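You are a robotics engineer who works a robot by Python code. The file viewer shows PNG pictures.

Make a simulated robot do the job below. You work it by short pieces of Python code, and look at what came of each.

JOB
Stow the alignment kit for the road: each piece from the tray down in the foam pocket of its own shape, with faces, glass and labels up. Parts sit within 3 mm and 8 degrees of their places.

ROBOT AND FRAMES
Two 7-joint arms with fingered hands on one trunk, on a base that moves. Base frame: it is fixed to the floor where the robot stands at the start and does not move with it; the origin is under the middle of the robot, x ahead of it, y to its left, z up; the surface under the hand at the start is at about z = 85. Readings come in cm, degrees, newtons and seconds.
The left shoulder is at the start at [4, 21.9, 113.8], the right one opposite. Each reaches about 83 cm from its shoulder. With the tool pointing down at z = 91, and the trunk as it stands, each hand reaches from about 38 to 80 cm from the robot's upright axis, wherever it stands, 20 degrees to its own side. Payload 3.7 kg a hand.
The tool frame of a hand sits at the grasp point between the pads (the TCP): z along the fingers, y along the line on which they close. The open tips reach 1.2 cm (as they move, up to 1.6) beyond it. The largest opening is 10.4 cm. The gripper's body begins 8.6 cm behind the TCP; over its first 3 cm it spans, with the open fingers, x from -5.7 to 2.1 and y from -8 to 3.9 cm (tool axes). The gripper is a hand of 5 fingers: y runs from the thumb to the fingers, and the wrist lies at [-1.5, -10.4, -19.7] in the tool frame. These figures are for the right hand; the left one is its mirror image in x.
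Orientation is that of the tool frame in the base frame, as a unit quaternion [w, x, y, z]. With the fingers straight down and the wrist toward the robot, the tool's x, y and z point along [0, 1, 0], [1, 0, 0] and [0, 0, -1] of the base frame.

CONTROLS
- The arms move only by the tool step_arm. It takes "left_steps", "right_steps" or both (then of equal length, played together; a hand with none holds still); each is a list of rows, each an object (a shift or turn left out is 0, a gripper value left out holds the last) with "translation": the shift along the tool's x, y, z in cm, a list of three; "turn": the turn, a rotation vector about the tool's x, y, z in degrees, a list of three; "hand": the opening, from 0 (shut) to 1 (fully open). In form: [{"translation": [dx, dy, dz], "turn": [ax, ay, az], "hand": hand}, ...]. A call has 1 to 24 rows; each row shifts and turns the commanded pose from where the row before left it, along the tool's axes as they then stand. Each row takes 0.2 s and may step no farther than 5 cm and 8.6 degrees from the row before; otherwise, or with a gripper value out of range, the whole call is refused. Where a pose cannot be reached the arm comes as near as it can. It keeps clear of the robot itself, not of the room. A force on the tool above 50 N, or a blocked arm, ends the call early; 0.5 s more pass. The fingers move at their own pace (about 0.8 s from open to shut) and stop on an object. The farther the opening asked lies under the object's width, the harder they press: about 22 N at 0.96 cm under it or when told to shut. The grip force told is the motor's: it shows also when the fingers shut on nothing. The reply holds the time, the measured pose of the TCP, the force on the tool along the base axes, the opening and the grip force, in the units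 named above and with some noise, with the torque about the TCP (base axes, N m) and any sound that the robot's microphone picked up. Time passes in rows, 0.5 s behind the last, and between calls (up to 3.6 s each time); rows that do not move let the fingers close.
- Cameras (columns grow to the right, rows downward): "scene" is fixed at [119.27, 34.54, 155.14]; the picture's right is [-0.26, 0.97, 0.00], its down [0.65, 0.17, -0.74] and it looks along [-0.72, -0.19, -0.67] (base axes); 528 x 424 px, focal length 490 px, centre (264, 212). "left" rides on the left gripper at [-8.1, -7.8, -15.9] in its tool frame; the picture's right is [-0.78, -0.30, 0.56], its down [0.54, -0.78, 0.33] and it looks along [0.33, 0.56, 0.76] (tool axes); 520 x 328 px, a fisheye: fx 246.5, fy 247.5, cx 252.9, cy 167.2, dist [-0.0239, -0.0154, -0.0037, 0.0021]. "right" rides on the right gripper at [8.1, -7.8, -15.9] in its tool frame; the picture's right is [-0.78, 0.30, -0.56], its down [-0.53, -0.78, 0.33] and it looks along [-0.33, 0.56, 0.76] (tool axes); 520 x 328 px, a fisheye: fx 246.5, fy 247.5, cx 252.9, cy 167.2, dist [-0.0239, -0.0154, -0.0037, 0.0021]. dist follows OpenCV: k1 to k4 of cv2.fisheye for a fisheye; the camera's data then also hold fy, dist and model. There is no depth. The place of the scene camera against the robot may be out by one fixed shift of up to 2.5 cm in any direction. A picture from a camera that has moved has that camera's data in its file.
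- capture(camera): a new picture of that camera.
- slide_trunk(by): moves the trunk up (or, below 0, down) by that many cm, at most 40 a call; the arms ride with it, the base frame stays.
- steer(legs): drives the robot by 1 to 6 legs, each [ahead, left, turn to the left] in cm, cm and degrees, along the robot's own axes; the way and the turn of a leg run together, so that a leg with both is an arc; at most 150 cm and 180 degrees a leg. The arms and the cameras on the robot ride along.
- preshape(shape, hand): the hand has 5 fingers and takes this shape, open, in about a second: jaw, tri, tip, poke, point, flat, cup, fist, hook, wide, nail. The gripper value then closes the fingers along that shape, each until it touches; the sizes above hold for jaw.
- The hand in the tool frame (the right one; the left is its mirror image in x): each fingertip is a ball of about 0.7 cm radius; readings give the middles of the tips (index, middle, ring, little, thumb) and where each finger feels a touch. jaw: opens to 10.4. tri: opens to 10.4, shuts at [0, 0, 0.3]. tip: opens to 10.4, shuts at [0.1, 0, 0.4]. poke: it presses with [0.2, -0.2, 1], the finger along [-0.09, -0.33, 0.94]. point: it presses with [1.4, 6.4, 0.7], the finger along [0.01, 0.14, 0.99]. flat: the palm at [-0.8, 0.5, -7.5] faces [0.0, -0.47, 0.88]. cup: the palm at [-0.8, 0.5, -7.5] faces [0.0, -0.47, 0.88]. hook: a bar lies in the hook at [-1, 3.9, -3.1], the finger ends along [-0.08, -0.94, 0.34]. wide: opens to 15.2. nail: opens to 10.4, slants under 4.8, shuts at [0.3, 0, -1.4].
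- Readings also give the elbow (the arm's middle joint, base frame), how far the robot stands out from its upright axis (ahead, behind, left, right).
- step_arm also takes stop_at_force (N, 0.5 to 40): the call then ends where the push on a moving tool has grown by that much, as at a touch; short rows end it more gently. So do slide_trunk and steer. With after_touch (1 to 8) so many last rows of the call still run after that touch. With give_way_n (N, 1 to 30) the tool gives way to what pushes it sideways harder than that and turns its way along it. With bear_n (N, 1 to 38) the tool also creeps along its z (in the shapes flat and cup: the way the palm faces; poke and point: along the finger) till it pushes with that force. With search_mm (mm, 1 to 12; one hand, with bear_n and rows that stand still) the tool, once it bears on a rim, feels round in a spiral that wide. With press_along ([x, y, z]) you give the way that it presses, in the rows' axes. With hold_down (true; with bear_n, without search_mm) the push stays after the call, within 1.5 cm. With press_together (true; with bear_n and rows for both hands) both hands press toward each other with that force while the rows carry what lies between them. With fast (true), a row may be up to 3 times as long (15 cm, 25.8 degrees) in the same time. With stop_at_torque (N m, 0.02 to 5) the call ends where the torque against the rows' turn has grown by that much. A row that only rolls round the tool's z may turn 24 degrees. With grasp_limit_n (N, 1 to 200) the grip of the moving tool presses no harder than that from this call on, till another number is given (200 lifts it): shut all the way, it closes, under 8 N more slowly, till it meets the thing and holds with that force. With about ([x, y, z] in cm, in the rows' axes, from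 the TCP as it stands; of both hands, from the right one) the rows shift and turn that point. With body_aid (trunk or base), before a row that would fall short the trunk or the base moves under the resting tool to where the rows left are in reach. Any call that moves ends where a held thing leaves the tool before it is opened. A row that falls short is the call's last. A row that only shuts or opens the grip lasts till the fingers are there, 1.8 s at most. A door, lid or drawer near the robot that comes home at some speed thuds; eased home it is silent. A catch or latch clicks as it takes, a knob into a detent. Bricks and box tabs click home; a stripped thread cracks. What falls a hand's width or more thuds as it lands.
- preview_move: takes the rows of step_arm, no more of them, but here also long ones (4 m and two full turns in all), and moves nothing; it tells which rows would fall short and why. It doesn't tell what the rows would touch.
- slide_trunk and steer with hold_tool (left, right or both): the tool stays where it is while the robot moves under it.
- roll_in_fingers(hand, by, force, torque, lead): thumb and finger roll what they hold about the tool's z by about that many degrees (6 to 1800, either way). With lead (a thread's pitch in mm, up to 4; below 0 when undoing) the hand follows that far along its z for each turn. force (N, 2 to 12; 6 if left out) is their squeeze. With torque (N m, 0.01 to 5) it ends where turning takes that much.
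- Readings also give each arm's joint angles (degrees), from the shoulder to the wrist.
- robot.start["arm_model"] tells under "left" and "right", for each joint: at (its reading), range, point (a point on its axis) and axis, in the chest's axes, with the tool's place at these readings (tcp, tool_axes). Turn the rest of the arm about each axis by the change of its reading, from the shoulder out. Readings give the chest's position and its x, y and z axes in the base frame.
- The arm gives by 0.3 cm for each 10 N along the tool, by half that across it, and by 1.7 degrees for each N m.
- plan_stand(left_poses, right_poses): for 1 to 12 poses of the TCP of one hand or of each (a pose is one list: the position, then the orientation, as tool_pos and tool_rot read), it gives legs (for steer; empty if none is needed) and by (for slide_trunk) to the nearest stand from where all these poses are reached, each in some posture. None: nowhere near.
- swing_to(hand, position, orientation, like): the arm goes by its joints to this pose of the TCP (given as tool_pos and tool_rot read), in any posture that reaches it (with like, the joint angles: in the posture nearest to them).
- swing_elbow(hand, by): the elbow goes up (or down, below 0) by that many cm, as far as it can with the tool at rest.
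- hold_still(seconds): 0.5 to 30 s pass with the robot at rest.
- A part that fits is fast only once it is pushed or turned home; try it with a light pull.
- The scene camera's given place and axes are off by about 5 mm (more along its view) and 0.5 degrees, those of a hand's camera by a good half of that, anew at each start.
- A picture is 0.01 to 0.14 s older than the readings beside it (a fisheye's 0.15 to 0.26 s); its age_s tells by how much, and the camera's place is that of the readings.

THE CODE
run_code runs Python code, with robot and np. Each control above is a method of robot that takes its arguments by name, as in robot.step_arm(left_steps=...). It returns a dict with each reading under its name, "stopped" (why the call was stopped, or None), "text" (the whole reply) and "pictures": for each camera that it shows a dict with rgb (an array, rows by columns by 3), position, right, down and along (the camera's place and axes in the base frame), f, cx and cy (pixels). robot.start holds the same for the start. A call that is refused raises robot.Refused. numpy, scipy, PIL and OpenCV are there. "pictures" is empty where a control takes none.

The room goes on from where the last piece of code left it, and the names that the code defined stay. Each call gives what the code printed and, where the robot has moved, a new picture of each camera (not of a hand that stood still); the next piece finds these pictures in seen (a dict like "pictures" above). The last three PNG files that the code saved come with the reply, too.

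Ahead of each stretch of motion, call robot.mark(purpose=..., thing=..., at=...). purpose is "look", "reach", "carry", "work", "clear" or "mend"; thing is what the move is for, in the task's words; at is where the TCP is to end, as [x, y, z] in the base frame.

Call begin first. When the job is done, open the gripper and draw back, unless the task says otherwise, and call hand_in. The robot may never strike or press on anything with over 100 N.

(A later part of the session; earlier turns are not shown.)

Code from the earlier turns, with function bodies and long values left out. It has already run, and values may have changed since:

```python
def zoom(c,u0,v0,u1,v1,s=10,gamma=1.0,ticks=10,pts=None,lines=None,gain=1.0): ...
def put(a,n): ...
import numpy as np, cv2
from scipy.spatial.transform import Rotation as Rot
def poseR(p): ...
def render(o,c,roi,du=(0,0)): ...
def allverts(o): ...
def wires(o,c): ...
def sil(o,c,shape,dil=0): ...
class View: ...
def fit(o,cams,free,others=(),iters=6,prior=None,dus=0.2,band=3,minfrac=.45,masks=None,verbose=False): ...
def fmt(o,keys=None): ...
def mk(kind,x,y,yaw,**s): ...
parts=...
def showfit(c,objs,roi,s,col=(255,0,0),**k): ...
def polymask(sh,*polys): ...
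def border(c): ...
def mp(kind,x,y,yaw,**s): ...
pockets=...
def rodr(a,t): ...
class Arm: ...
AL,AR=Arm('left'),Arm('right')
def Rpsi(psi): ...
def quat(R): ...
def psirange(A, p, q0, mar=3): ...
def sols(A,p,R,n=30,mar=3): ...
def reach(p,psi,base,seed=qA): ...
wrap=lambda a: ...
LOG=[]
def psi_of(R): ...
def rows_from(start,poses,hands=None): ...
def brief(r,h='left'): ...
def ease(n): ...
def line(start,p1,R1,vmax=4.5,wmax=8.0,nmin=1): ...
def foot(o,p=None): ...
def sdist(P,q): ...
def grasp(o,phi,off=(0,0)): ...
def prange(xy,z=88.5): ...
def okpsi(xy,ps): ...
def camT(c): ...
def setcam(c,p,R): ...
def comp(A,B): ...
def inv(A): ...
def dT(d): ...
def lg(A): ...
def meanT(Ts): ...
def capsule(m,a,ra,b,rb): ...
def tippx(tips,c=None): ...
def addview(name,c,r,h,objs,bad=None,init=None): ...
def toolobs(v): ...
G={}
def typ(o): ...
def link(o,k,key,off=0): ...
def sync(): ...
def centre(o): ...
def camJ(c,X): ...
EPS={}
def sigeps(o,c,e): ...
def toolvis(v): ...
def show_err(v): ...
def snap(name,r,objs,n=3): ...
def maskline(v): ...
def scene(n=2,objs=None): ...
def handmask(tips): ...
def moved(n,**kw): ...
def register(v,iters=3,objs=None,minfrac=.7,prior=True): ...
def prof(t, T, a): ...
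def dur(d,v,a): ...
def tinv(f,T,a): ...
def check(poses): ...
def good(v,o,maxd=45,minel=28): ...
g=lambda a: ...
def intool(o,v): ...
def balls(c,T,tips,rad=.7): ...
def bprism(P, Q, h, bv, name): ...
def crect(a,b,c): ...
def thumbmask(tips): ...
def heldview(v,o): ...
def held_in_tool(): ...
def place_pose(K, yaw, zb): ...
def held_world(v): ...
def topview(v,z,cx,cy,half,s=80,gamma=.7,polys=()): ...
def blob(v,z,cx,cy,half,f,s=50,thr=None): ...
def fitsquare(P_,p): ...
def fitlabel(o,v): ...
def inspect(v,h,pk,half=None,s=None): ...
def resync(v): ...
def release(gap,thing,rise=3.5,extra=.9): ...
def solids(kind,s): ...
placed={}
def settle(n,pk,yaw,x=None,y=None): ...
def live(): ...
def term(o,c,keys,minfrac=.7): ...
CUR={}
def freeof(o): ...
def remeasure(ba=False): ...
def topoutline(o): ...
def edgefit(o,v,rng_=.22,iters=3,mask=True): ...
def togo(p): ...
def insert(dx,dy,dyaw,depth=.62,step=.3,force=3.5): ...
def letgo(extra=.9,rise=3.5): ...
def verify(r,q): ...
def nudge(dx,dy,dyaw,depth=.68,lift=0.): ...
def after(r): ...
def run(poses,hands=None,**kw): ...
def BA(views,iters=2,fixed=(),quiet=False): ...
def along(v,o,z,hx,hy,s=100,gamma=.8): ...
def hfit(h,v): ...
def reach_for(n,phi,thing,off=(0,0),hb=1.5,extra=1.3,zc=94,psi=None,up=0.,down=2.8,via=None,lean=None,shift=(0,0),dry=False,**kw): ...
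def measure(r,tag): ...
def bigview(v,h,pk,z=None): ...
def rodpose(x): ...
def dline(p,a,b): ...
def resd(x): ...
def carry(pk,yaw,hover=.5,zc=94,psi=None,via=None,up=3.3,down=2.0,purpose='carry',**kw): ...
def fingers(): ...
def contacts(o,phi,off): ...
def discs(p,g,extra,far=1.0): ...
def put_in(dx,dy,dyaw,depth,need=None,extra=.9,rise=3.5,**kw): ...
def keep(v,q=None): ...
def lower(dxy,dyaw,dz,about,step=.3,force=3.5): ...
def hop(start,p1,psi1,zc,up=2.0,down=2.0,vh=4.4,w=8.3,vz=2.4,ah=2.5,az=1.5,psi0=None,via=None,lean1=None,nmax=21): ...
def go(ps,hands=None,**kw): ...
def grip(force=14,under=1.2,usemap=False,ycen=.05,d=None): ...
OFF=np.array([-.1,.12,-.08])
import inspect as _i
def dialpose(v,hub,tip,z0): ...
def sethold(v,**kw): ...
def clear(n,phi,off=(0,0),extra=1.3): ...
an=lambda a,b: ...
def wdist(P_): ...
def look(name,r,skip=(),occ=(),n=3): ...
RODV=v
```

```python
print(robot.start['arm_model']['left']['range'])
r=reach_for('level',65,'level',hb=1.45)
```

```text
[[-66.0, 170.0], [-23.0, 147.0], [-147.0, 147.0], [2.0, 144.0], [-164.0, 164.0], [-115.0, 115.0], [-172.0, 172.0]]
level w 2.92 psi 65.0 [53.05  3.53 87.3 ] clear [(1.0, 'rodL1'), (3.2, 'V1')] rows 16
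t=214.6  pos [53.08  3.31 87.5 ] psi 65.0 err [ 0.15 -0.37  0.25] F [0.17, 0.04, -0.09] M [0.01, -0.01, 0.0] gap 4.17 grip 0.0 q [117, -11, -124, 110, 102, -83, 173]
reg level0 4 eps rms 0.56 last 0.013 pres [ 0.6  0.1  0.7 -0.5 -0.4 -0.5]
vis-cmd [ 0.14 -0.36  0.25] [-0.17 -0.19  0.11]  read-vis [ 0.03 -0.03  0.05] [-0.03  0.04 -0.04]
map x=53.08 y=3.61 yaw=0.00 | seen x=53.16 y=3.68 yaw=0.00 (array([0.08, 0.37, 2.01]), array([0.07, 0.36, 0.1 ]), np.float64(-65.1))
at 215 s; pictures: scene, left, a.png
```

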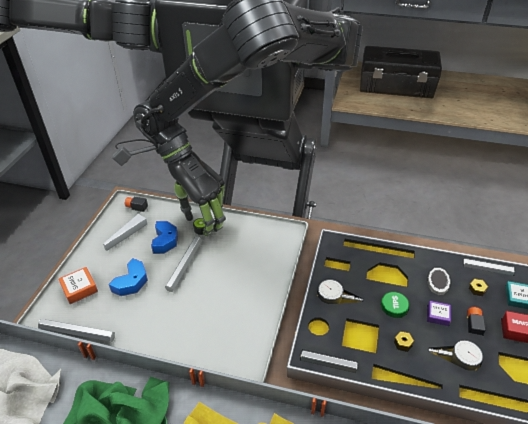

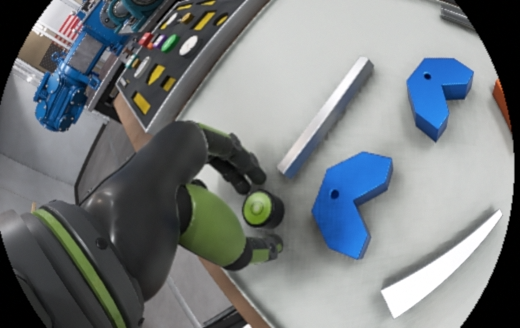

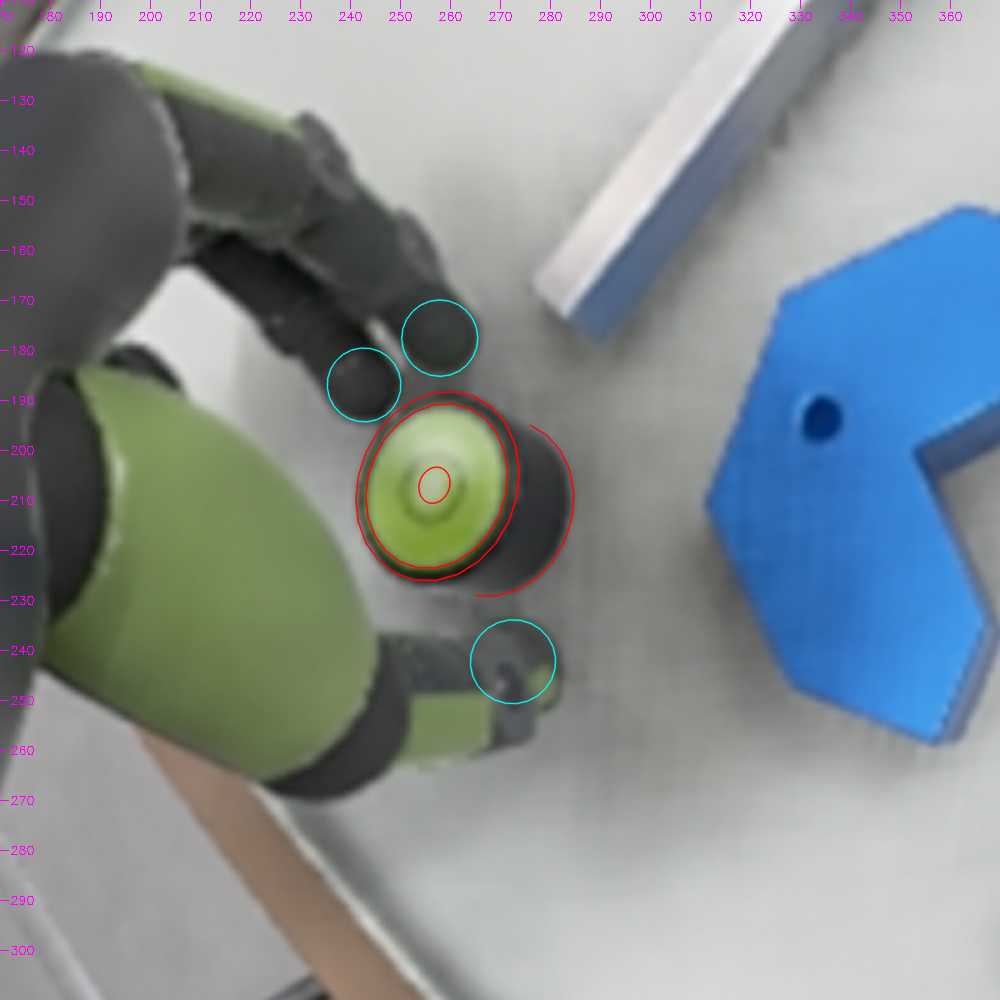

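```python
LEVV=CUR['v0']
ok=grip(force=12,d=(-.04,.08,-.2),ycen=.3); print(ok)
```

```text
t=216.3  pos [52.85  3.3  87.29] psi 65.0 err [-0.04 -0.46  0.24] F [-0.02, -0.13, 0.27] M [0.0, 0.03, -0.01] gap 2.59 grip 12.0 q [118, -11, -125, 110, 102, -82, 173]
    tips [[-0.93, 2.13, 0.44], [0.94, 2.02, 0.39], [-0.12, -1.98, 0.31]] touch [[-0.76, 1.5, 0.37], [0.75, 1.51, 0.41], None, None, [-0.13, -1.5, 0.32]]
reg level1 4 eps rms 0.53 last 0.018 pres [ 0.1  1.1  0.1 -0.5 -0.3  0.1]
gripped x=53.19 y=3.77 yaw=0.00 (array([0.01, 0.37, 1.8 ]), array([-0.  ,  0.37, -0.11]), np.float64(-65.1))
   edges say {'x': 0.01, 'y': -0.0, 'yaw': -0.96} n 64 med 0.010 grow -0.01
True
at 216 s; pictures: scene, left, b.png
```

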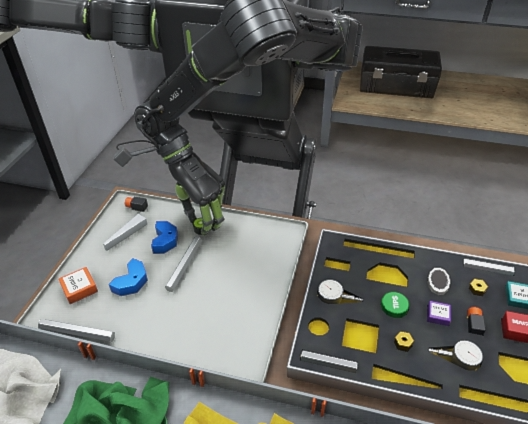

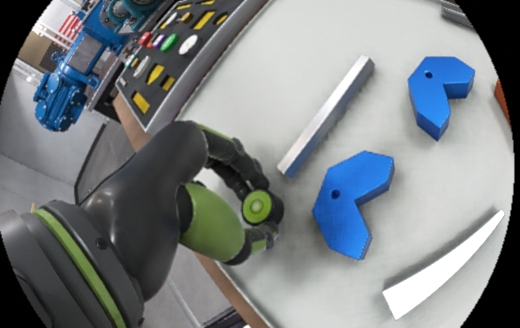

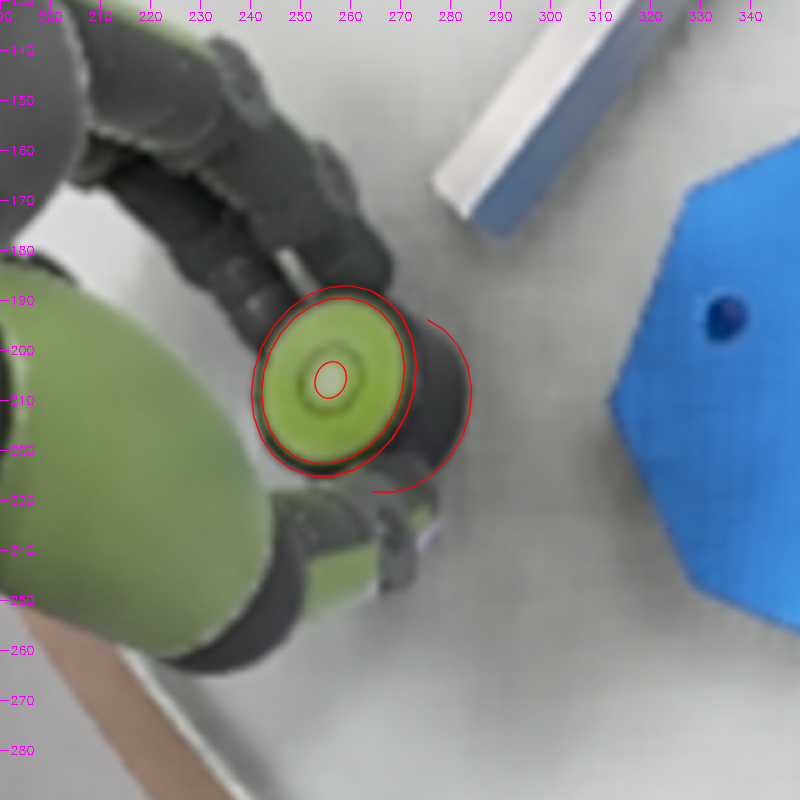

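```python
OFF[:]=(0.05,-.12,0.12)
r=carry('level',-25.,hover=.5,down=2.2)
```

```text
carry to [71.27 30.81 90.18] psi 40.1 rows 17
t=219.8  pos [71.41 30.72 90.23] psi 40.1 err [ 0.19 -0.21  0.17] F [-0.3, -0.04, -0.61] M [0.01, -0.02, 0.02] gap 2.5 grip 12.3 q [110, 48, -123, 106, 60, -75, 106]
    tips [[-0.74, 2.04, 0.4], [0.84, 2.03, 0.38], [0.1, -2.0, 0.25]] touch [[-0.63, 1.61, 0.4], [0.72, 1.52, 0.37], None, None, [-0.03, -1.44, 0.28]]
reg level2 1 eps rms 0.01 last 0.0 pres [-0.   0.3 -0.  -0.   0.   0.1]
vis-cmd [ 0.15 -0.14  0.13] [-0.12 -0.01  0.01]  read-vis [-0.02 -0.01 -0.  ] [-0.    0.    0.01]
to go: as gripped dx -0.10 dy 0.02 dyaw -0.0 | fit dx -0.02 dy 0.06 dyaw -0.0 | edges dx -0.02 dy 0.08 dyaw -1.3 n 64 med 0.009 grow -0.02 | above foam 0.51
at 220 s; pictures: scene, left, c.png, a.png
```

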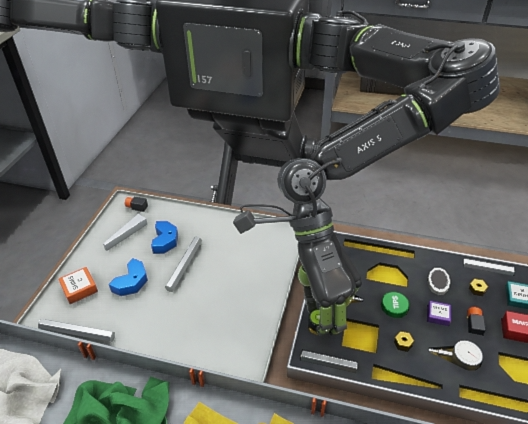

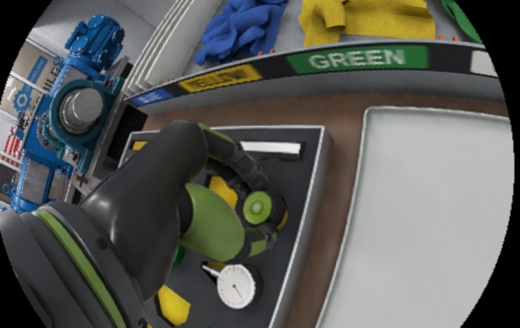

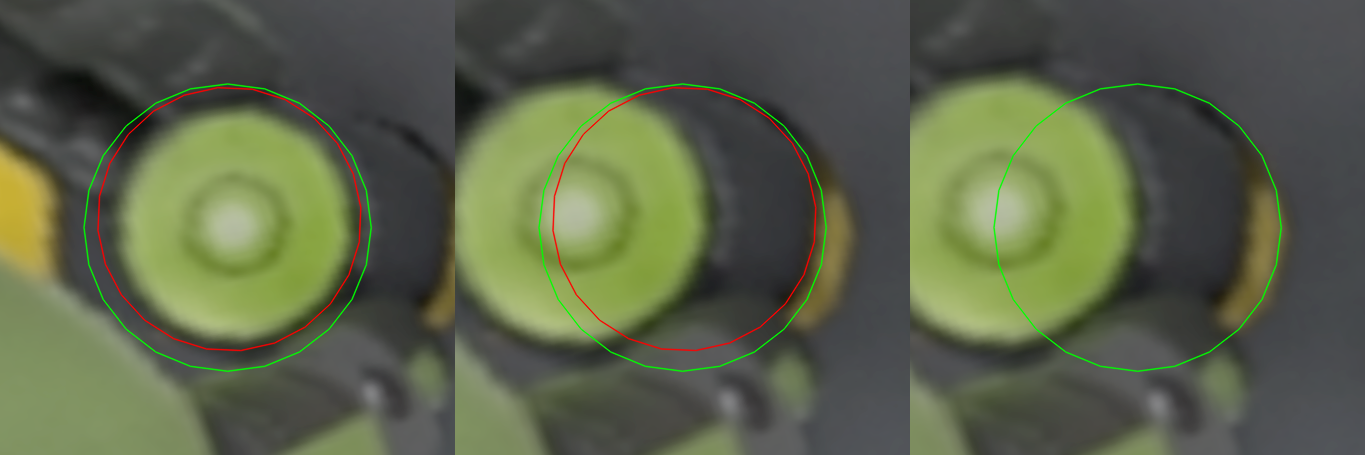

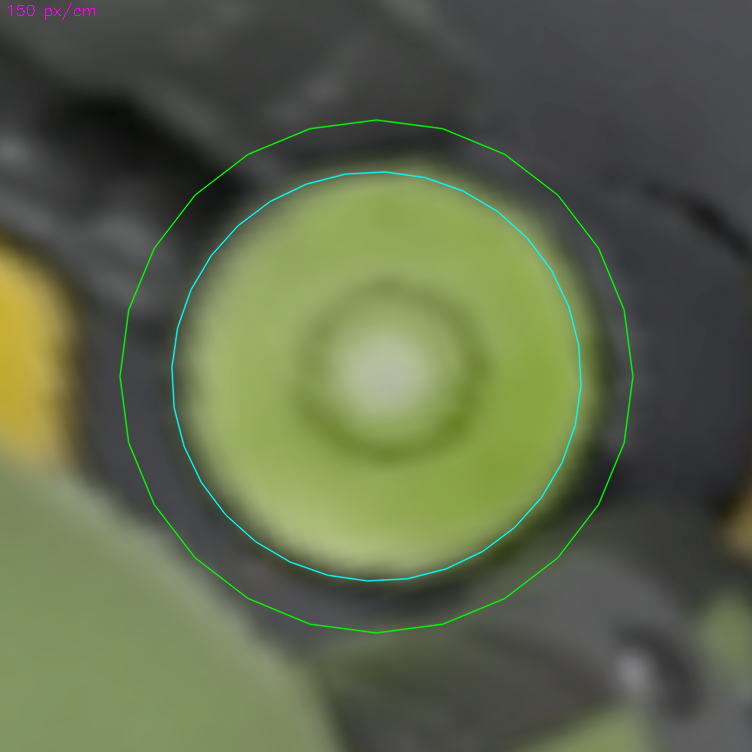

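```python
r=put_in(-.04,.03,0,.5,extra=.8)
```

```text
t=221.3  pos [71.32 30.82 89.44] psi 40.1 err [ 0.14 -0.14  0.38] F [0.97, 1.54, 2.77] M [-0.02, -0.02, -0.02] gap 2.49 grip 12.6 q [109, 48, -124, 106, 58, -75, 107]
    tips [[-0.74, 2.04, 0.4], [0.88, 1.99, 0.37], [0.0, -1.91, 0.31]] touch [[-0.67, 1.62, 0.35], [0.7, 1.59, 0.38], None, None, [-0.01, -1.35, 0.29]]
reg level3 1 eps rms 0.01 last 0.001 pres [ 0.1 -0.5 -0.1  0.   0.  -0.2]
vis-cmd [ 0.11 -0.16  0.38] [-0.06 -0.12  0.03]  read-vis [ 0.04  0.02 -0.01] [-0.   -0.   -0.02]
depth in pocket 0.25 | edges: dx 0.05 dy 0.01 dyaw -1.8 n 64 med 0.009 grow -0.04
NOT RELEASED
at 221 s; pictures: scene, left, c.png
```

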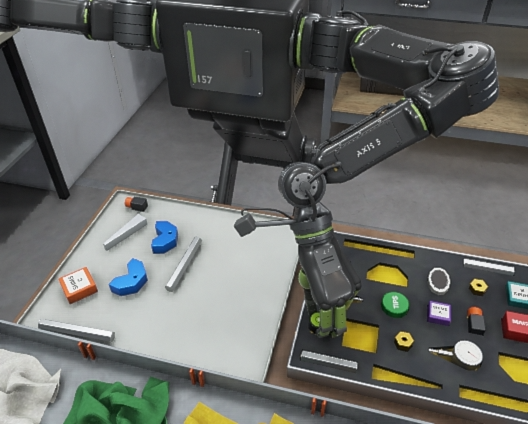

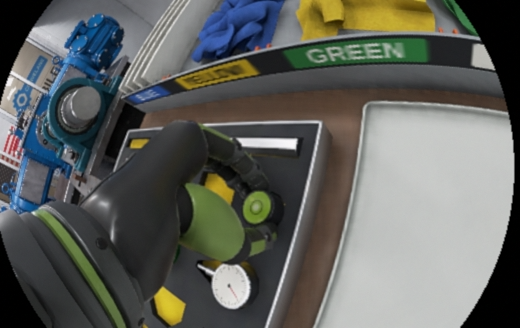

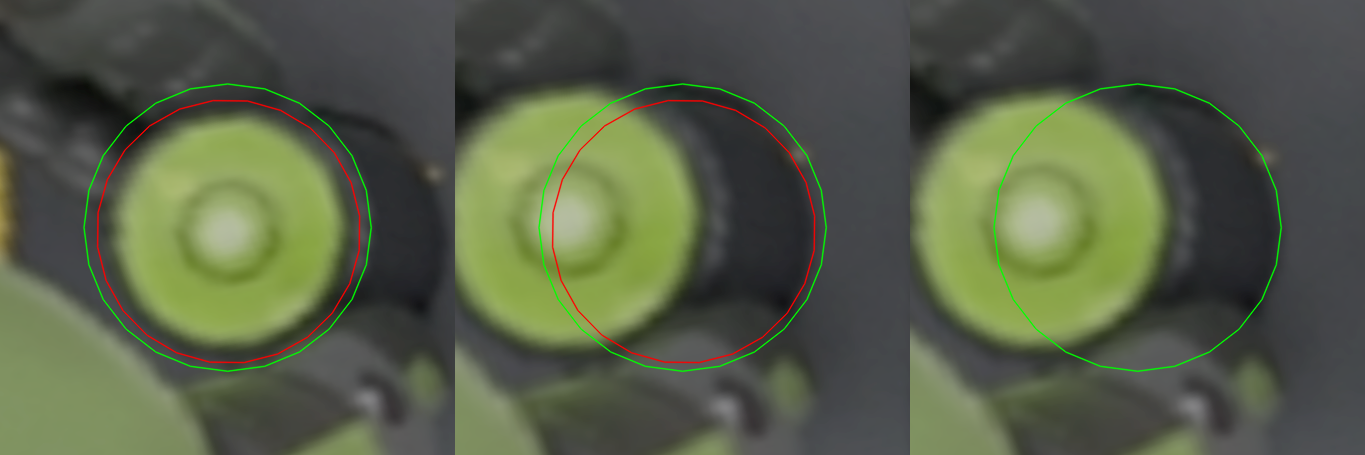

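```python
v=CUR['v3']; h=held_world(v); print(togo(h['p']),h['p']['z']-G['ZF'])
A=zoom(CUR['v2'],235,178,300,248,10,gamma=.6,gain=1.5); B=zoom(v,235,178,300,248,10,gamma=.6,gain=1.5)
put(np.hstack([A,B]),'a.png')
put(zoom(v,235,178,300,248,12,gamma=.6,gain=1.5,lines=wires(h,v)+wires(pockets['level'],v)),'b.png')
s=scene(3); put(zoom(s,290,270,370,350,11,gamma=.7,lines=wires(h,s)+wires(pockets['level'],s)),'c.png')
```

```text
dx -0.03 dy 0.01 dyaw -0.0 -0.24948707676068693
at 221 s; pictures: a.png, b.png, c.png
```

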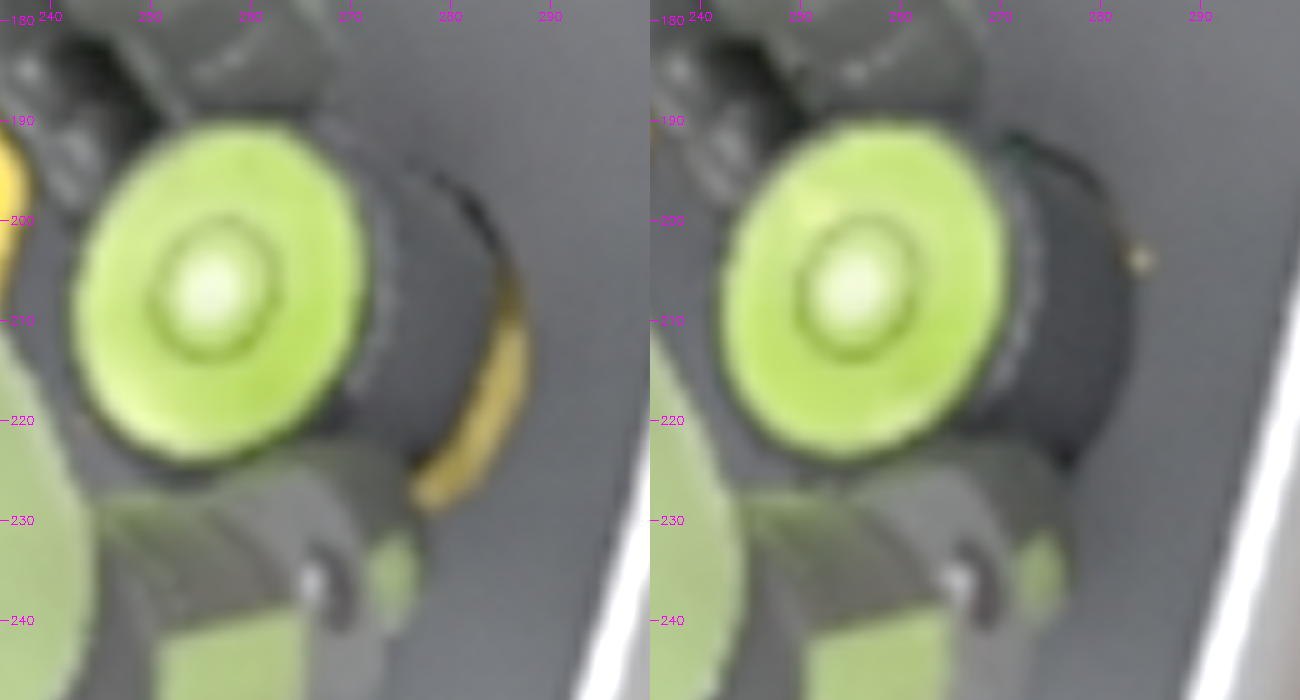

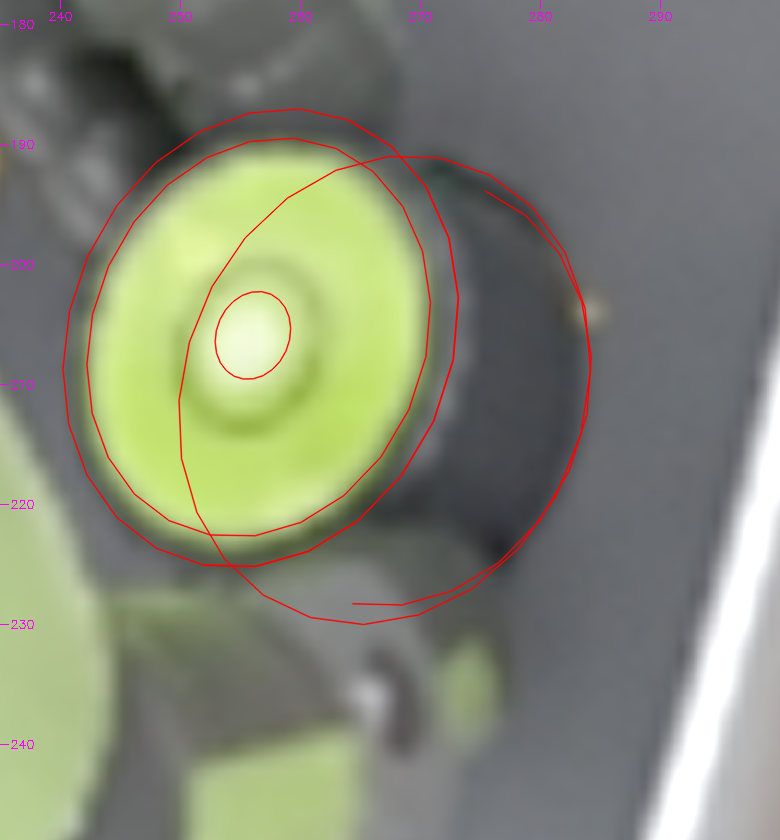

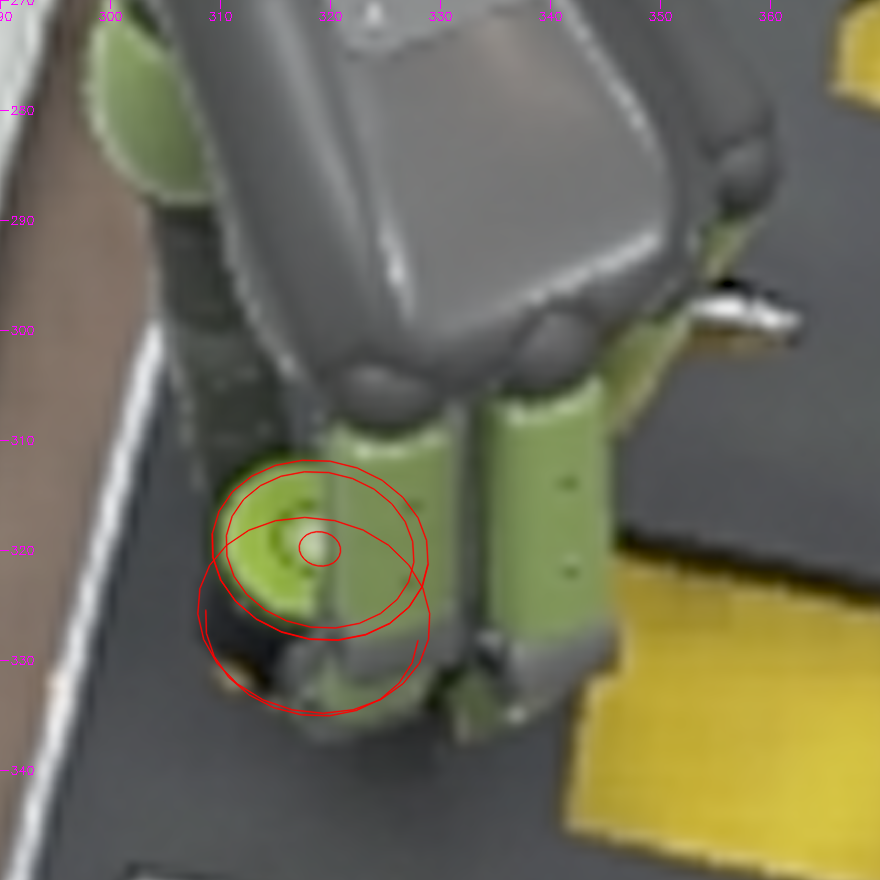

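```python
r=nudge(.09,.05,0,depth=.28,lift=.12)
```

```text
t=222.2  pos [71.25 30.83 89.15] psi 40.1 err [-0.02 -0.18  0.12] F [-0.6, 1.4, -0.7] M [0.01, 0.0, 0.01] gap 2.49 grip 12.2 q [108, 48, -124, 106, 58, -75, 107]
    tips [[-0.74, 2.04, 0.4], [0.88, 1.99, 0.37], [-0.1, -2.03, 0.34]] touch [[-0.64, 1.59, 0.41], [0.74, 1.5, 0.39], None, None, [-0.08, -1.41, 0.26]]
reg level3 1 eps rms 0.02 last 0.0 pres [ 0.6  0.2 -0.8  0.1  0.3  0.1]
vis-cmd [-0.03 -0.12  0.24] [-0.05 -0.03  0.03]  read-vis [ 0.02 -0.04 -0.07] [-0.02 -0.03  0.01]
depth in pocket 0.42 | edges: dx 0.09 dy -0.05 dyaw 1.5 n 64 med 0.009 grow -0.03
at 222 s; pictures: scene, c.png
```

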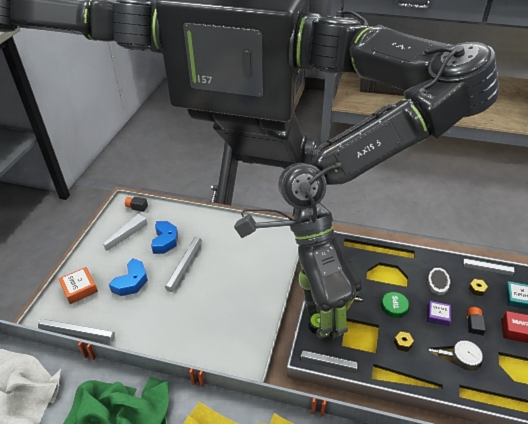

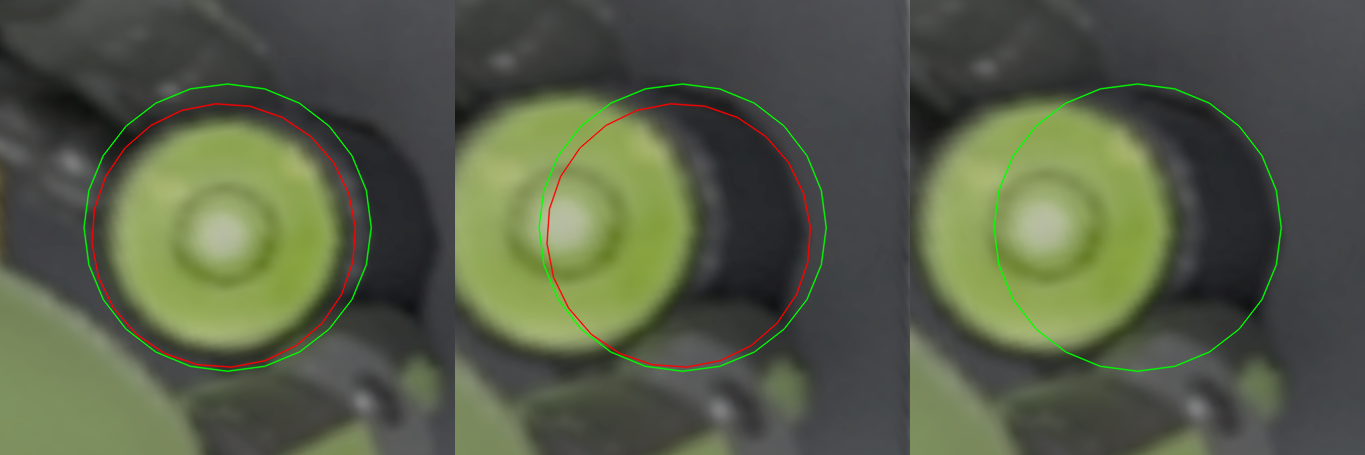

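```python
r=letgo(.8)
v=CUR['v4']; q=placed['level']
put(zoom(v,245,180,315,250,11,gamma=.6,gain=1.4,lines=wires(q,v)),'a.png')
```

```text
t=224.0  pos [71.09 30.8  92.64] psi 40.1 err [-0.18 -0.21  0.11] F [-0.3, -0.2, -0.9] M [0.01, 0.02, -0.01] gap 3.83 grip 0.1 q [113, 48, -123, 107, 62, -77, 104]
reg in_level4 1 eps rms 0.05 last 0.002 pres [-1.7  0.2  1.9 -0.2 -0.9 -0.1]
after release: dx 0.03 dy 0.10 dyaw -1.5 n 64 med 0.009 grow -0.02
at 224 s; pictures: scene, left, b.png, a.png
```

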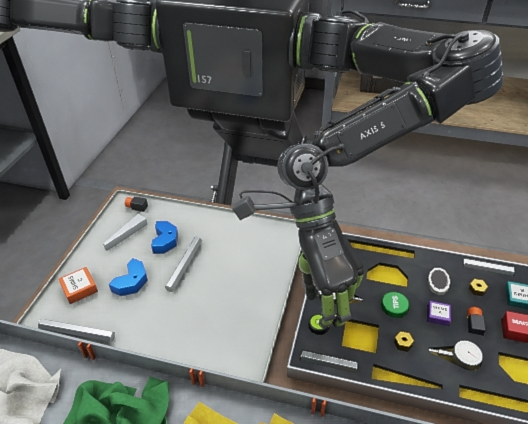

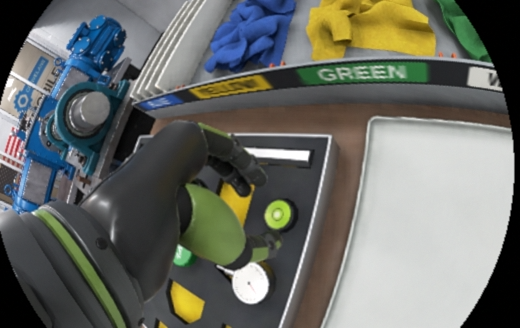

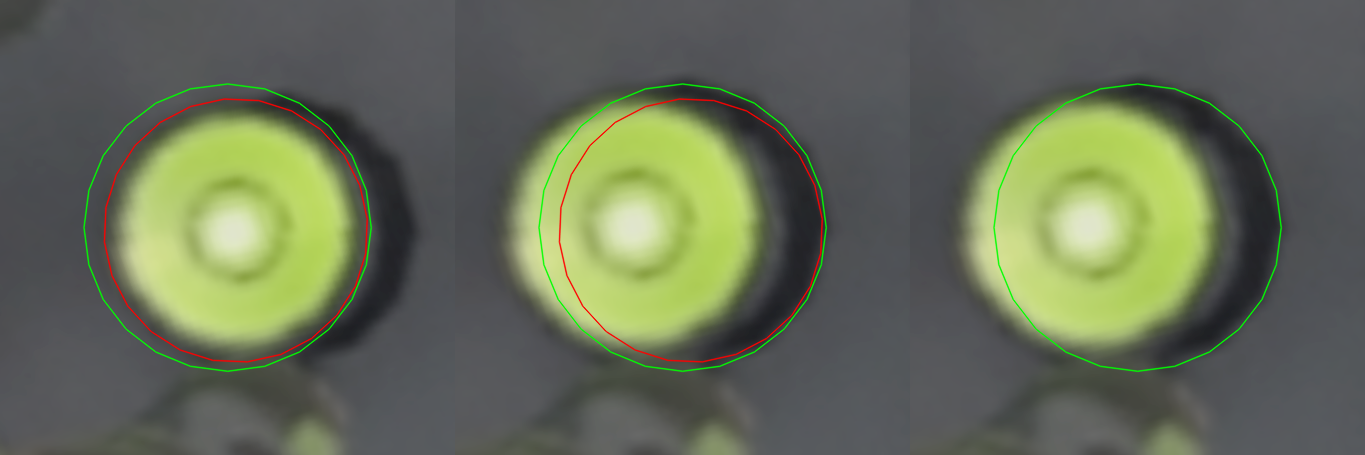

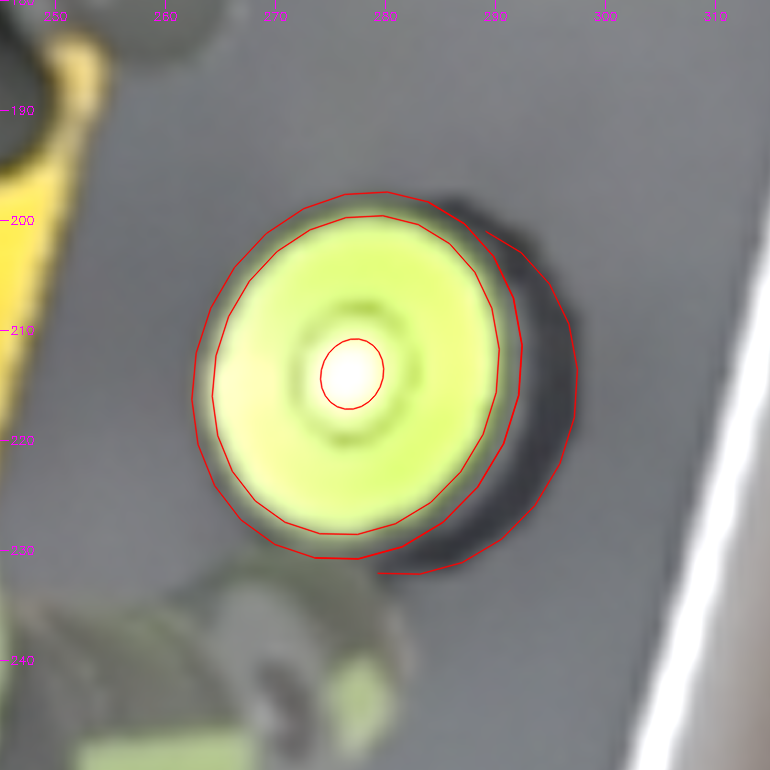

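```python
keep(CUR['v4'],placed['level'])
print(type(AL)); 
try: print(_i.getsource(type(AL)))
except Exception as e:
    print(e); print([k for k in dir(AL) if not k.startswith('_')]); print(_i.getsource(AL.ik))
r=LOG[-1]; print(r['chest position'],r['chest axes'],r['left_joint angles'],r['left_elbow'],r['stands out'])
```

```text
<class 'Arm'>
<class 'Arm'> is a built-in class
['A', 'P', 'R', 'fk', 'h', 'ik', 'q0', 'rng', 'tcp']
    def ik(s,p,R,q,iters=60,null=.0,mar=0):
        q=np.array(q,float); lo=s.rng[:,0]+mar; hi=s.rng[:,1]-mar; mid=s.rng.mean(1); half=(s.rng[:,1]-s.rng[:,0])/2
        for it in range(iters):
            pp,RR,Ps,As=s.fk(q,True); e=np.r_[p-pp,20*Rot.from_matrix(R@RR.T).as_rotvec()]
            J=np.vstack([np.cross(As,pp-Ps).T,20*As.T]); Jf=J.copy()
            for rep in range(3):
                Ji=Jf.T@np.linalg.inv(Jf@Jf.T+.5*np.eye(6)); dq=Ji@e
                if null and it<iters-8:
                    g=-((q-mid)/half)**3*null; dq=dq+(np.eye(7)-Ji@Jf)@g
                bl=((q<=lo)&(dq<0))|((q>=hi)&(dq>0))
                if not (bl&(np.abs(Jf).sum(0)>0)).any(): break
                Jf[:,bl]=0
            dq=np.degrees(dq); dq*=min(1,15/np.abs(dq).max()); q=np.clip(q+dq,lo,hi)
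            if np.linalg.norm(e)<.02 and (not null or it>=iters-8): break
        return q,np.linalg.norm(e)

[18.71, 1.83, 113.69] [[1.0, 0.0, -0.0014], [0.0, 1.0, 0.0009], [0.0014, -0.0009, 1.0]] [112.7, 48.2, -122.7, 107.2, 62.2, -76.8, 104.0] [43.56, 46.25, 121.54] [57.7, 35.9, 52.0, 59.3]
at 224 s; pictures: none, as the robot has not moved
```

```python
CP=np.array(r['chest position']); CA=np.array(r['chest axes']).T
qn=np.array(r['left_joint angles']); pp,RR=AL.fk(qn)[:2]; print(CP+CA@pp, r['left_tool_pos'])
def lean_R(psi,lean): return Rpsi(psi)@Rot.from_rotvec(np.radians(lean)).as_matrix()
SEEDS=[qn,[66,77,-68,80,83,-51,3],[83,21,-92,81,52,-103,118],[67,51,-77,123,77,-57,-3],[40,20,-40,50,20,-90,60],[60,-10,-70,40,40,-100,110]]
def reach(p,psi,lean=(0,0,0),dbase=(0,0,0)):
    R=lean_R(psi,lean); best=None
    for q0 in SEEDS:
        q,e=AL.ik(CA.T@(np.array(p)-CP-np.array(dbase)),CA.T@R,q0,iters=80,null=.15)
        m=np.minimum(q-AL.rng[:,0],AL.rng[:,1]-q).min()
        k=(e<.08,m if e<.08 else -e)
        if q[5]<0 and (best is None or k>best[0]): best=(k,q,e,m)
    return 'e %.2f margin %.0f q %s'%(best[2],best[3],np.round(best[1]).astype(int).tolist()) if best else None
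print('rodL_f 90',reach((77.45,59.4,88.5),90.4),'|',reach((77.45,59.4,92),90.4))
print('rodL1',reach((63,4,86.4),-2.5))
print('V2 270',reach((69.3,-3.7,87.4),79.5),'|',reach((69.3,-3.7,92),79.5))
print('V1 270',reach((57.8,-2.1,87.4),106.8))
print('V1 0',reach((57.8,-2.1,87.4),-163.2))
print('V2 0',reach((69.3,-3.7,87.4),169.5))
print('V_f -45',reach((71.3,62.3,89.3),-44.6),'V_f 0',reach((71.3,62.3,89.3),0),'V_f 45',reach((71.3,62.3,89.3),45))
for l in(0,20,30,40): print('rodL2 lean',l,reach((81.5,-7.7,86.4),-86.5,(0,l,0)),'|',reach((81.5,-7.7,86.4),-86.5,(0,-l,0)), np.round(lean_R(-86.5,(0,l,0))[:,2],2))
print('wedge',reach((57.7,-10.2,87.2),-111),reach((77.3,44.4,89.2),0))
print('shimC',reach((73.2,-12.4,87.4),-41))
print('clamp1',reach((50.2,-11.5,87.4),0))
```

```text
[70.98083656 30.6406051  92.67546163] [71.09, 30.8, 92.64]
rodL_f 90 e 0.00 margin 29 q [76, 40, -64, 35, 33, -86, 83] | e 0.00 margin 26 q [80, 42, -65, 36, 34, -89, 82]
rodL1 e 0.00 margin 24 q [72, 25, -86, 116, 37, -91, 86]
V2 270 e 0.00 margin 0 q [83, -18, -93, 47, 63, -115, 141] | e 0.00 margin 1 q [92, -18, -99, 49, 76, -114, 142]
V1 270 e 1.13 margin 0 q [114, -23, -136, 71, 137, -89, 172]
V1 0 e 0.00 margin 16 q [75, 5, -78, 71, 109, -99, -96]
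V2 0 e 3.68 margin 0 q [84, -23, -82, 5, 93, -115, -157]
V_f -45 e 2.41 margin 15 q [77, 55, -55, 17, 101, -86, -86] V_f 0 e 0.00 margin 54 q [56, 70, -47, 56, 88, -58, -22] V_f 45 e 0.00 margin 51 q [62, 71, -60, 71, 54, -64, 49]
rodL2 lean 0 e 2.23 margin 5 q [80, -17, -48, 7, 79, -69, -72] | e 2.23 margin 5 q [80, -17, -48, 7, 79, -69, -72] [ 0.  0. -1.]
rodL2 lean 20 e 0.00 margin 21 q [70, -2, -63, 46, 73, -56, -55] | e 6.38 margin 5 q [79, -15, -44, 7, 82, -76, -64] [ 0.34  0.02 -0.94]
rodL2 lean 30 e 0.00 margin 26 q [68, 3, -68, 59, 63, -49, -47] | e 10.52 margin 1 q [80, -15, -65, 3, 107, -88, -61] [ 0.5   0.03 -0.87]
rodL2 lean 40 e 0.00 margin 31 q [71, 8, -81, 68, 54, -38, -33] | e 12.20 margin 17 q [77, -6, -75, 20, 123, -86, -49] [ 0.64  0.04 -0.77]
wedge e 0.00 margin 31 q [68, 8, -74, 85, 90, -72, -41] e 0.00 margin 57 q [64, 61, -60, 78, 67, -58, 15]
shimC e 0.00 margin 23 q [73, 0, -76, 70, 52, -63, 29]
clamp1 e 0.01 margin 12 q [85, -11, -100, 110, 51, -102, 120]
at 224 s; pictures: none, as the robot has not moved
```

```python
v=LEVV
for n in v['used']: print(n,np.round(EPS[(n,v['name'])],2))
for n,phi,off in(('V2',270,(0,0)),('V1',90,(0,0)),('V1',180,(0,1)),('V2',90,(0,0)),('wedge',270,(-1,0)),('clamp1',90,(-.7,0)),('shimC',270,(0,0)),('V1',0,(0,1))):
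    g=grasp(parts[n],phi,off); print(n,phi,'w %.2f'%g['w'],np.round(g['cen'],2),'skew %.2f'%g['skew'],clear(n,phi,off))
for l in((0,-5,0),(0,-10,0),(0,-15,0),(5,0,0),(-5,0,0),(5,-10,0),(-5,-10,0)):
    print(l,np.round(lean_R(79.5,l)[:,2],2),reach((69.3,-3.7,87.4),79.5,l),'|',reach((71.3,62.3,89.3),0,l))
o=parts['V2']; g=grasp(o,270); c,dp=discs(o['p'],g,1.3)
th=np.linspace(0,2*np.pi,24)
put(topview(RODV,G['ZT']+2.16,69.3,-3.7,6,70,polys=[(foot(o),(255,0,0))]+[(d+rr*np.c_[np.cos(th),np.sin(th)],(0,255,0)) for d,rr in dp]),'a.png')
```

```text
V1 [-0.28 -0.09]
V2 [-0.01  0.1 ]
wedge [1.44 0.16]
rodL1 [ 0.49 -0.22]
V2 270 w 2.88 [-0.   -0.76] skew 0.00 [(1.3, 'rodL1'), (3.6, 'shimC')]
V1 90 w 3.74 [-0.   -0.33] skew 0.00 [(0.3, 'rodL1'), (2.6, 'wedge')]
V1 180 w 6.96 [0. 1.] skew 0.00 [(1.9, 'V2'), (2.5, 'wedge')]
V2 90 w 3.74 [-0.   -0.33] skew 0.00 [(1.3, 'rodL1'), (2.7, 'shimC')]
wedge 270 w 1.78 [-1.   -0.03] skew 0.14 [(2.3, 'V1'), (3.8, 'clamp1')]
clamp1 90 w 2.00 [-0.7  0. ] skew 0.00 [(0.0, 'wedge'), (5.0, 'V1')]
shimC 270 w 5.12 [0. 0.] skew 0.00 [(2.4, 'V2'), (3.2, 'rodL2')]
V1 0 w 6.96 [0. 1.] skew 0.00 [(1.8, 'wedge'), (2.2, 'V2')]
(0, -5, 0) [ 0.09 -0.02 -1.  ] e 0.00 margin 1 q [82, -15, -93, 54, 61, -114, 147] | e 0.00 margin 48 q [56, 67, -42, 50, 90, -62, -26]
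(0, -10, 0) [ 0.17 -0.03 -0.98] e 0.00 margin 1 q [81, -13, -92, 60, 57, -114, 152] | e 0.00 margin 41 q [57, 64, -37, 43, 90, -67, -30]
(0, -15, 0) [ 0.25 -0.05 -0.97] e 0.00 margin 1 q [81, -12, -93, 66, 55, -114, 157] | e 0.00 margin 31 q [60, 60, -32, 33, 89, -72, -35]
(5, 0, 0) [-0.02 -0.09 -1.  ] e 0.00 margin 3 q [84, -14, -92, 52, 67, -112, 143] | e 0.00 margin 48 q [62, 66, -48, 50, 83, -65, -22]
(-5, 0, 0) [ 0.02  0.09 -1.  ] e 0.00 margin 0 q [84, -22, -99, 41, 66, -115, 139] | e 0.00 margin 59 q [51, 73, -46, 61, 92, -51, -22]
(5, -10, 0) [ 0.15 -0.12 -0.98] e 0.01 margin 3 q [82, -10, -91, 65, 59, -112, 154] | e 0.00 margin 33 q [64, 60, -40, 35, 85, -72, -31]
(-5, -10, 0) [ 0.19  0.05 -0.98] e 0.00 margin 1 q [84, -17, -99, 56, 61, -114, 152] | e 0.00 margin 47 q [49, 67, -33, 49, 95, -61, -30]
at 224 s; pictures: a.png
```

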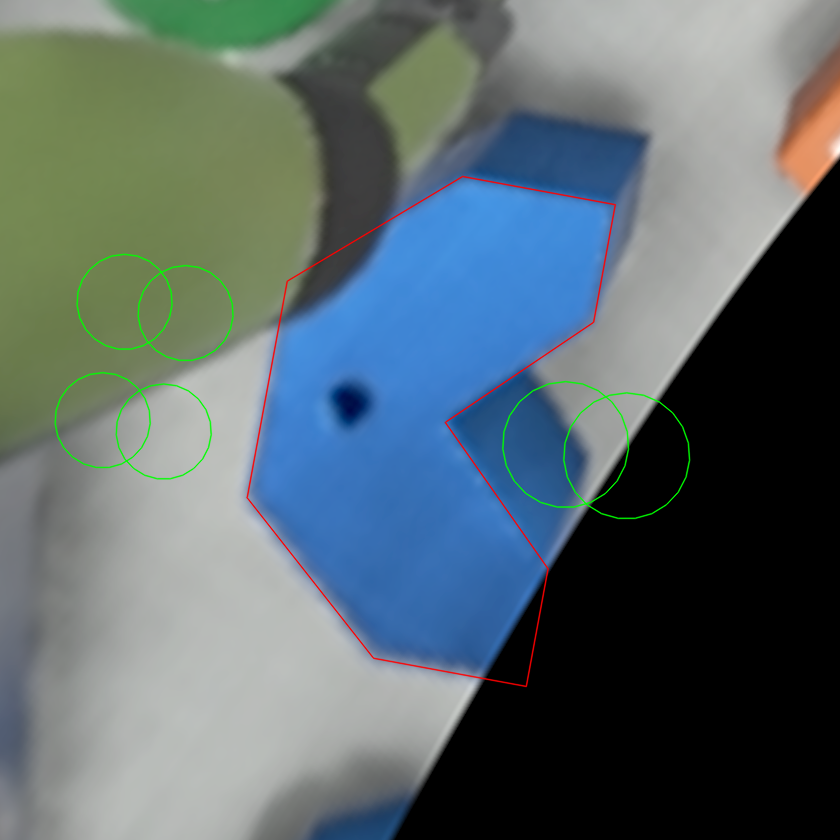

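```python
for n in('wedge','rodL1'):
    o=parts[n]; h=dict(kind=o['kind'],p=dict(o['p']),name='x')
    for i in range(2):
        pe,info=edgefit(h,LEVV,rng_=.3); h['p'].update(pe)
    print(n,fmt(o,('x','y','yaw')),'->',fmt(h,('x','y','yaw')),info)
OFF[:]=(0.1,-.25,0.2)
for phi in(270,266,262):
    reach_for('V2',phi,'V-block',hb=1.55,extra=2.2,dry=True)
L=[]
for o in parts.values(): L+=wires(o,LEVV)
put(zoom(LEVV,260,40,520,328,4,gamma=.8,lines=L),'a.png')
```

```text
wedge x=58.61 y=-10.58 yaw=-21.20 -> x=58.61 y=-10.62 yaw=-21.61 n 214 med 0.012 grow -0.06
rodL1 x=63.04 y=3.97 yaw=-2.53 -> x=63.10 y=3.97 yaw=-2.61 n 264 med 0.010 grow 0.04
V2 w 2.88 psi 79.5 [69.47 -2.94 87.4 ] clear [(0.8, 'rodL1'), (3.4, 'shimC')] rows 15
V2 w 3.04 psi 75.5 [69.52 -2.97 87.4 ] clear [(0.8, 'rodL1'), (3.5, 'shimC')] rows 15
V2 w 3.26 psi 71.5 [69.56 -3.01 87.4 ] clear [(0.9, 'rodL1'), (3.7, 'shimC')] rows 15
at 224 s; pictures: scene, a.png
```

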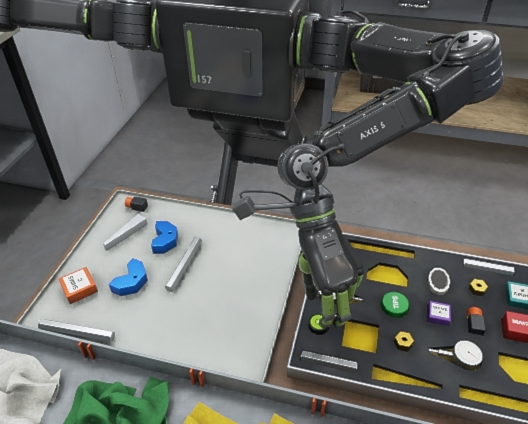

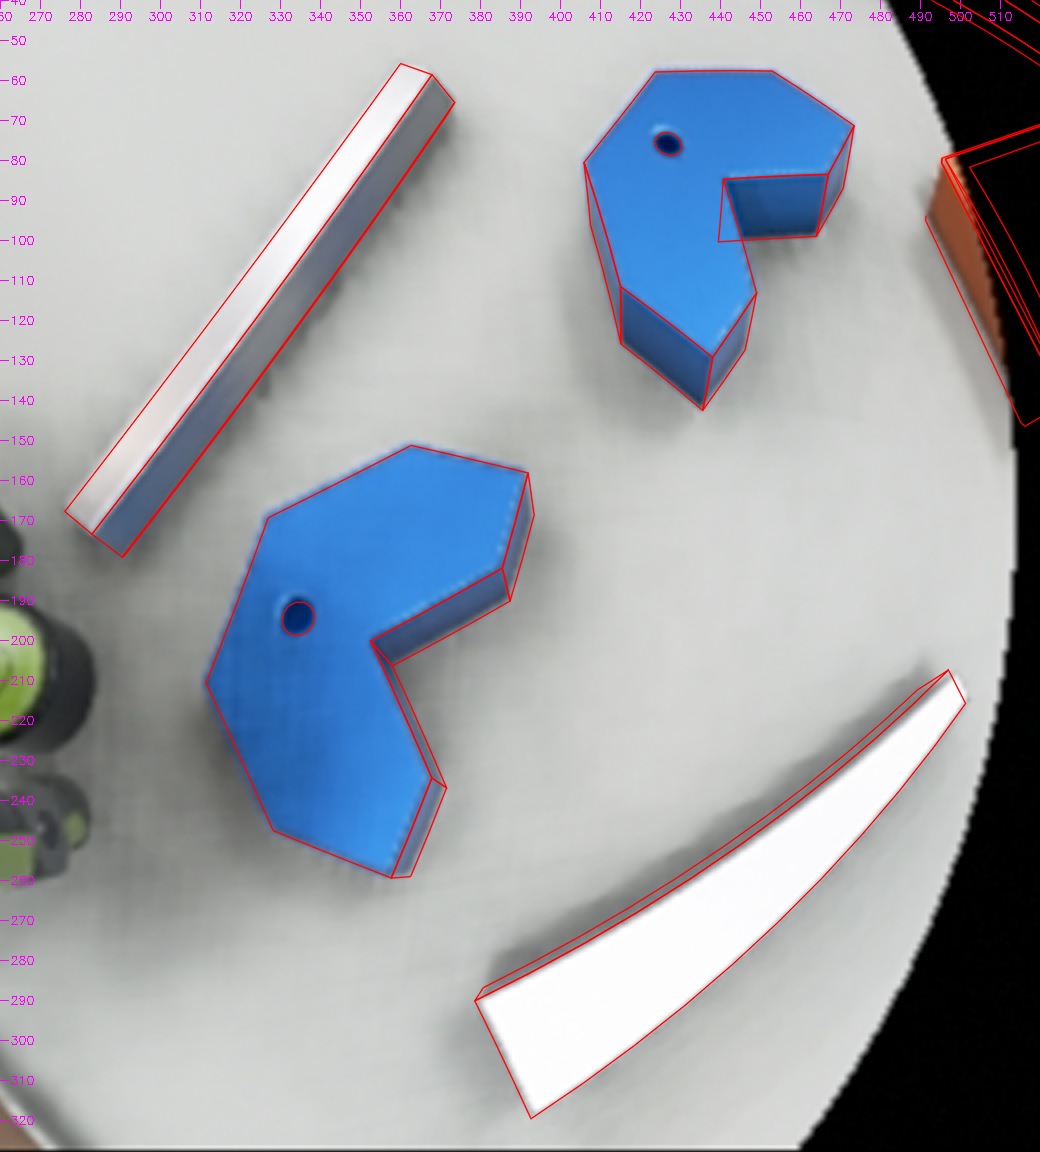

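```python
moved('wedge',x=58.61,y=-10.62,yaw=-21.6); moved('rodL1',x=63.10,y=3.97,yaw=-2.6); sync()
r=reach_for('V2',268,'V-block',hb=1.55,extra=2.1,shift=(-.04,-.2))
```

```text
V2 w 2.94 psi 77.5 [69.46 -3.15 87.4 ] clear [(0.9, 'rodL1'), (3.5, 'shimC')] rows 15
t=227.8  pos [69.6  -3.06 87.37] psi 77.6 err [ 0.24 -0.16  0.17] F [0.06, -0.05, 0.17] M [0.0, 0.01, 0.0] gap 5.08 grip 0.0 q [86, -16, -100, 52, 71, -111, 143]
reg V20 2 eps rms 0.08 last 0.014 pres [ 0.   1.1 -0.5 -0.  -0.2 -0.5]
vis-cmd [ 0.24 -0.14  0.25] [-0.19 -0.14  0.11]  read-vis [-0.02 -0.08 -0.04] [ 0.    0.01 -0.04]
map x=69.33 y=-3.69 yaw=169.53 | seen x=69.32 y=-3.67 yaw=169.46 (array([ 0.14, -0.66,  1.96]), array([ 0.13, -0.67, -0.19]), np.float64(91.8))
at 228 s; pictures: scene, left, a.png
```

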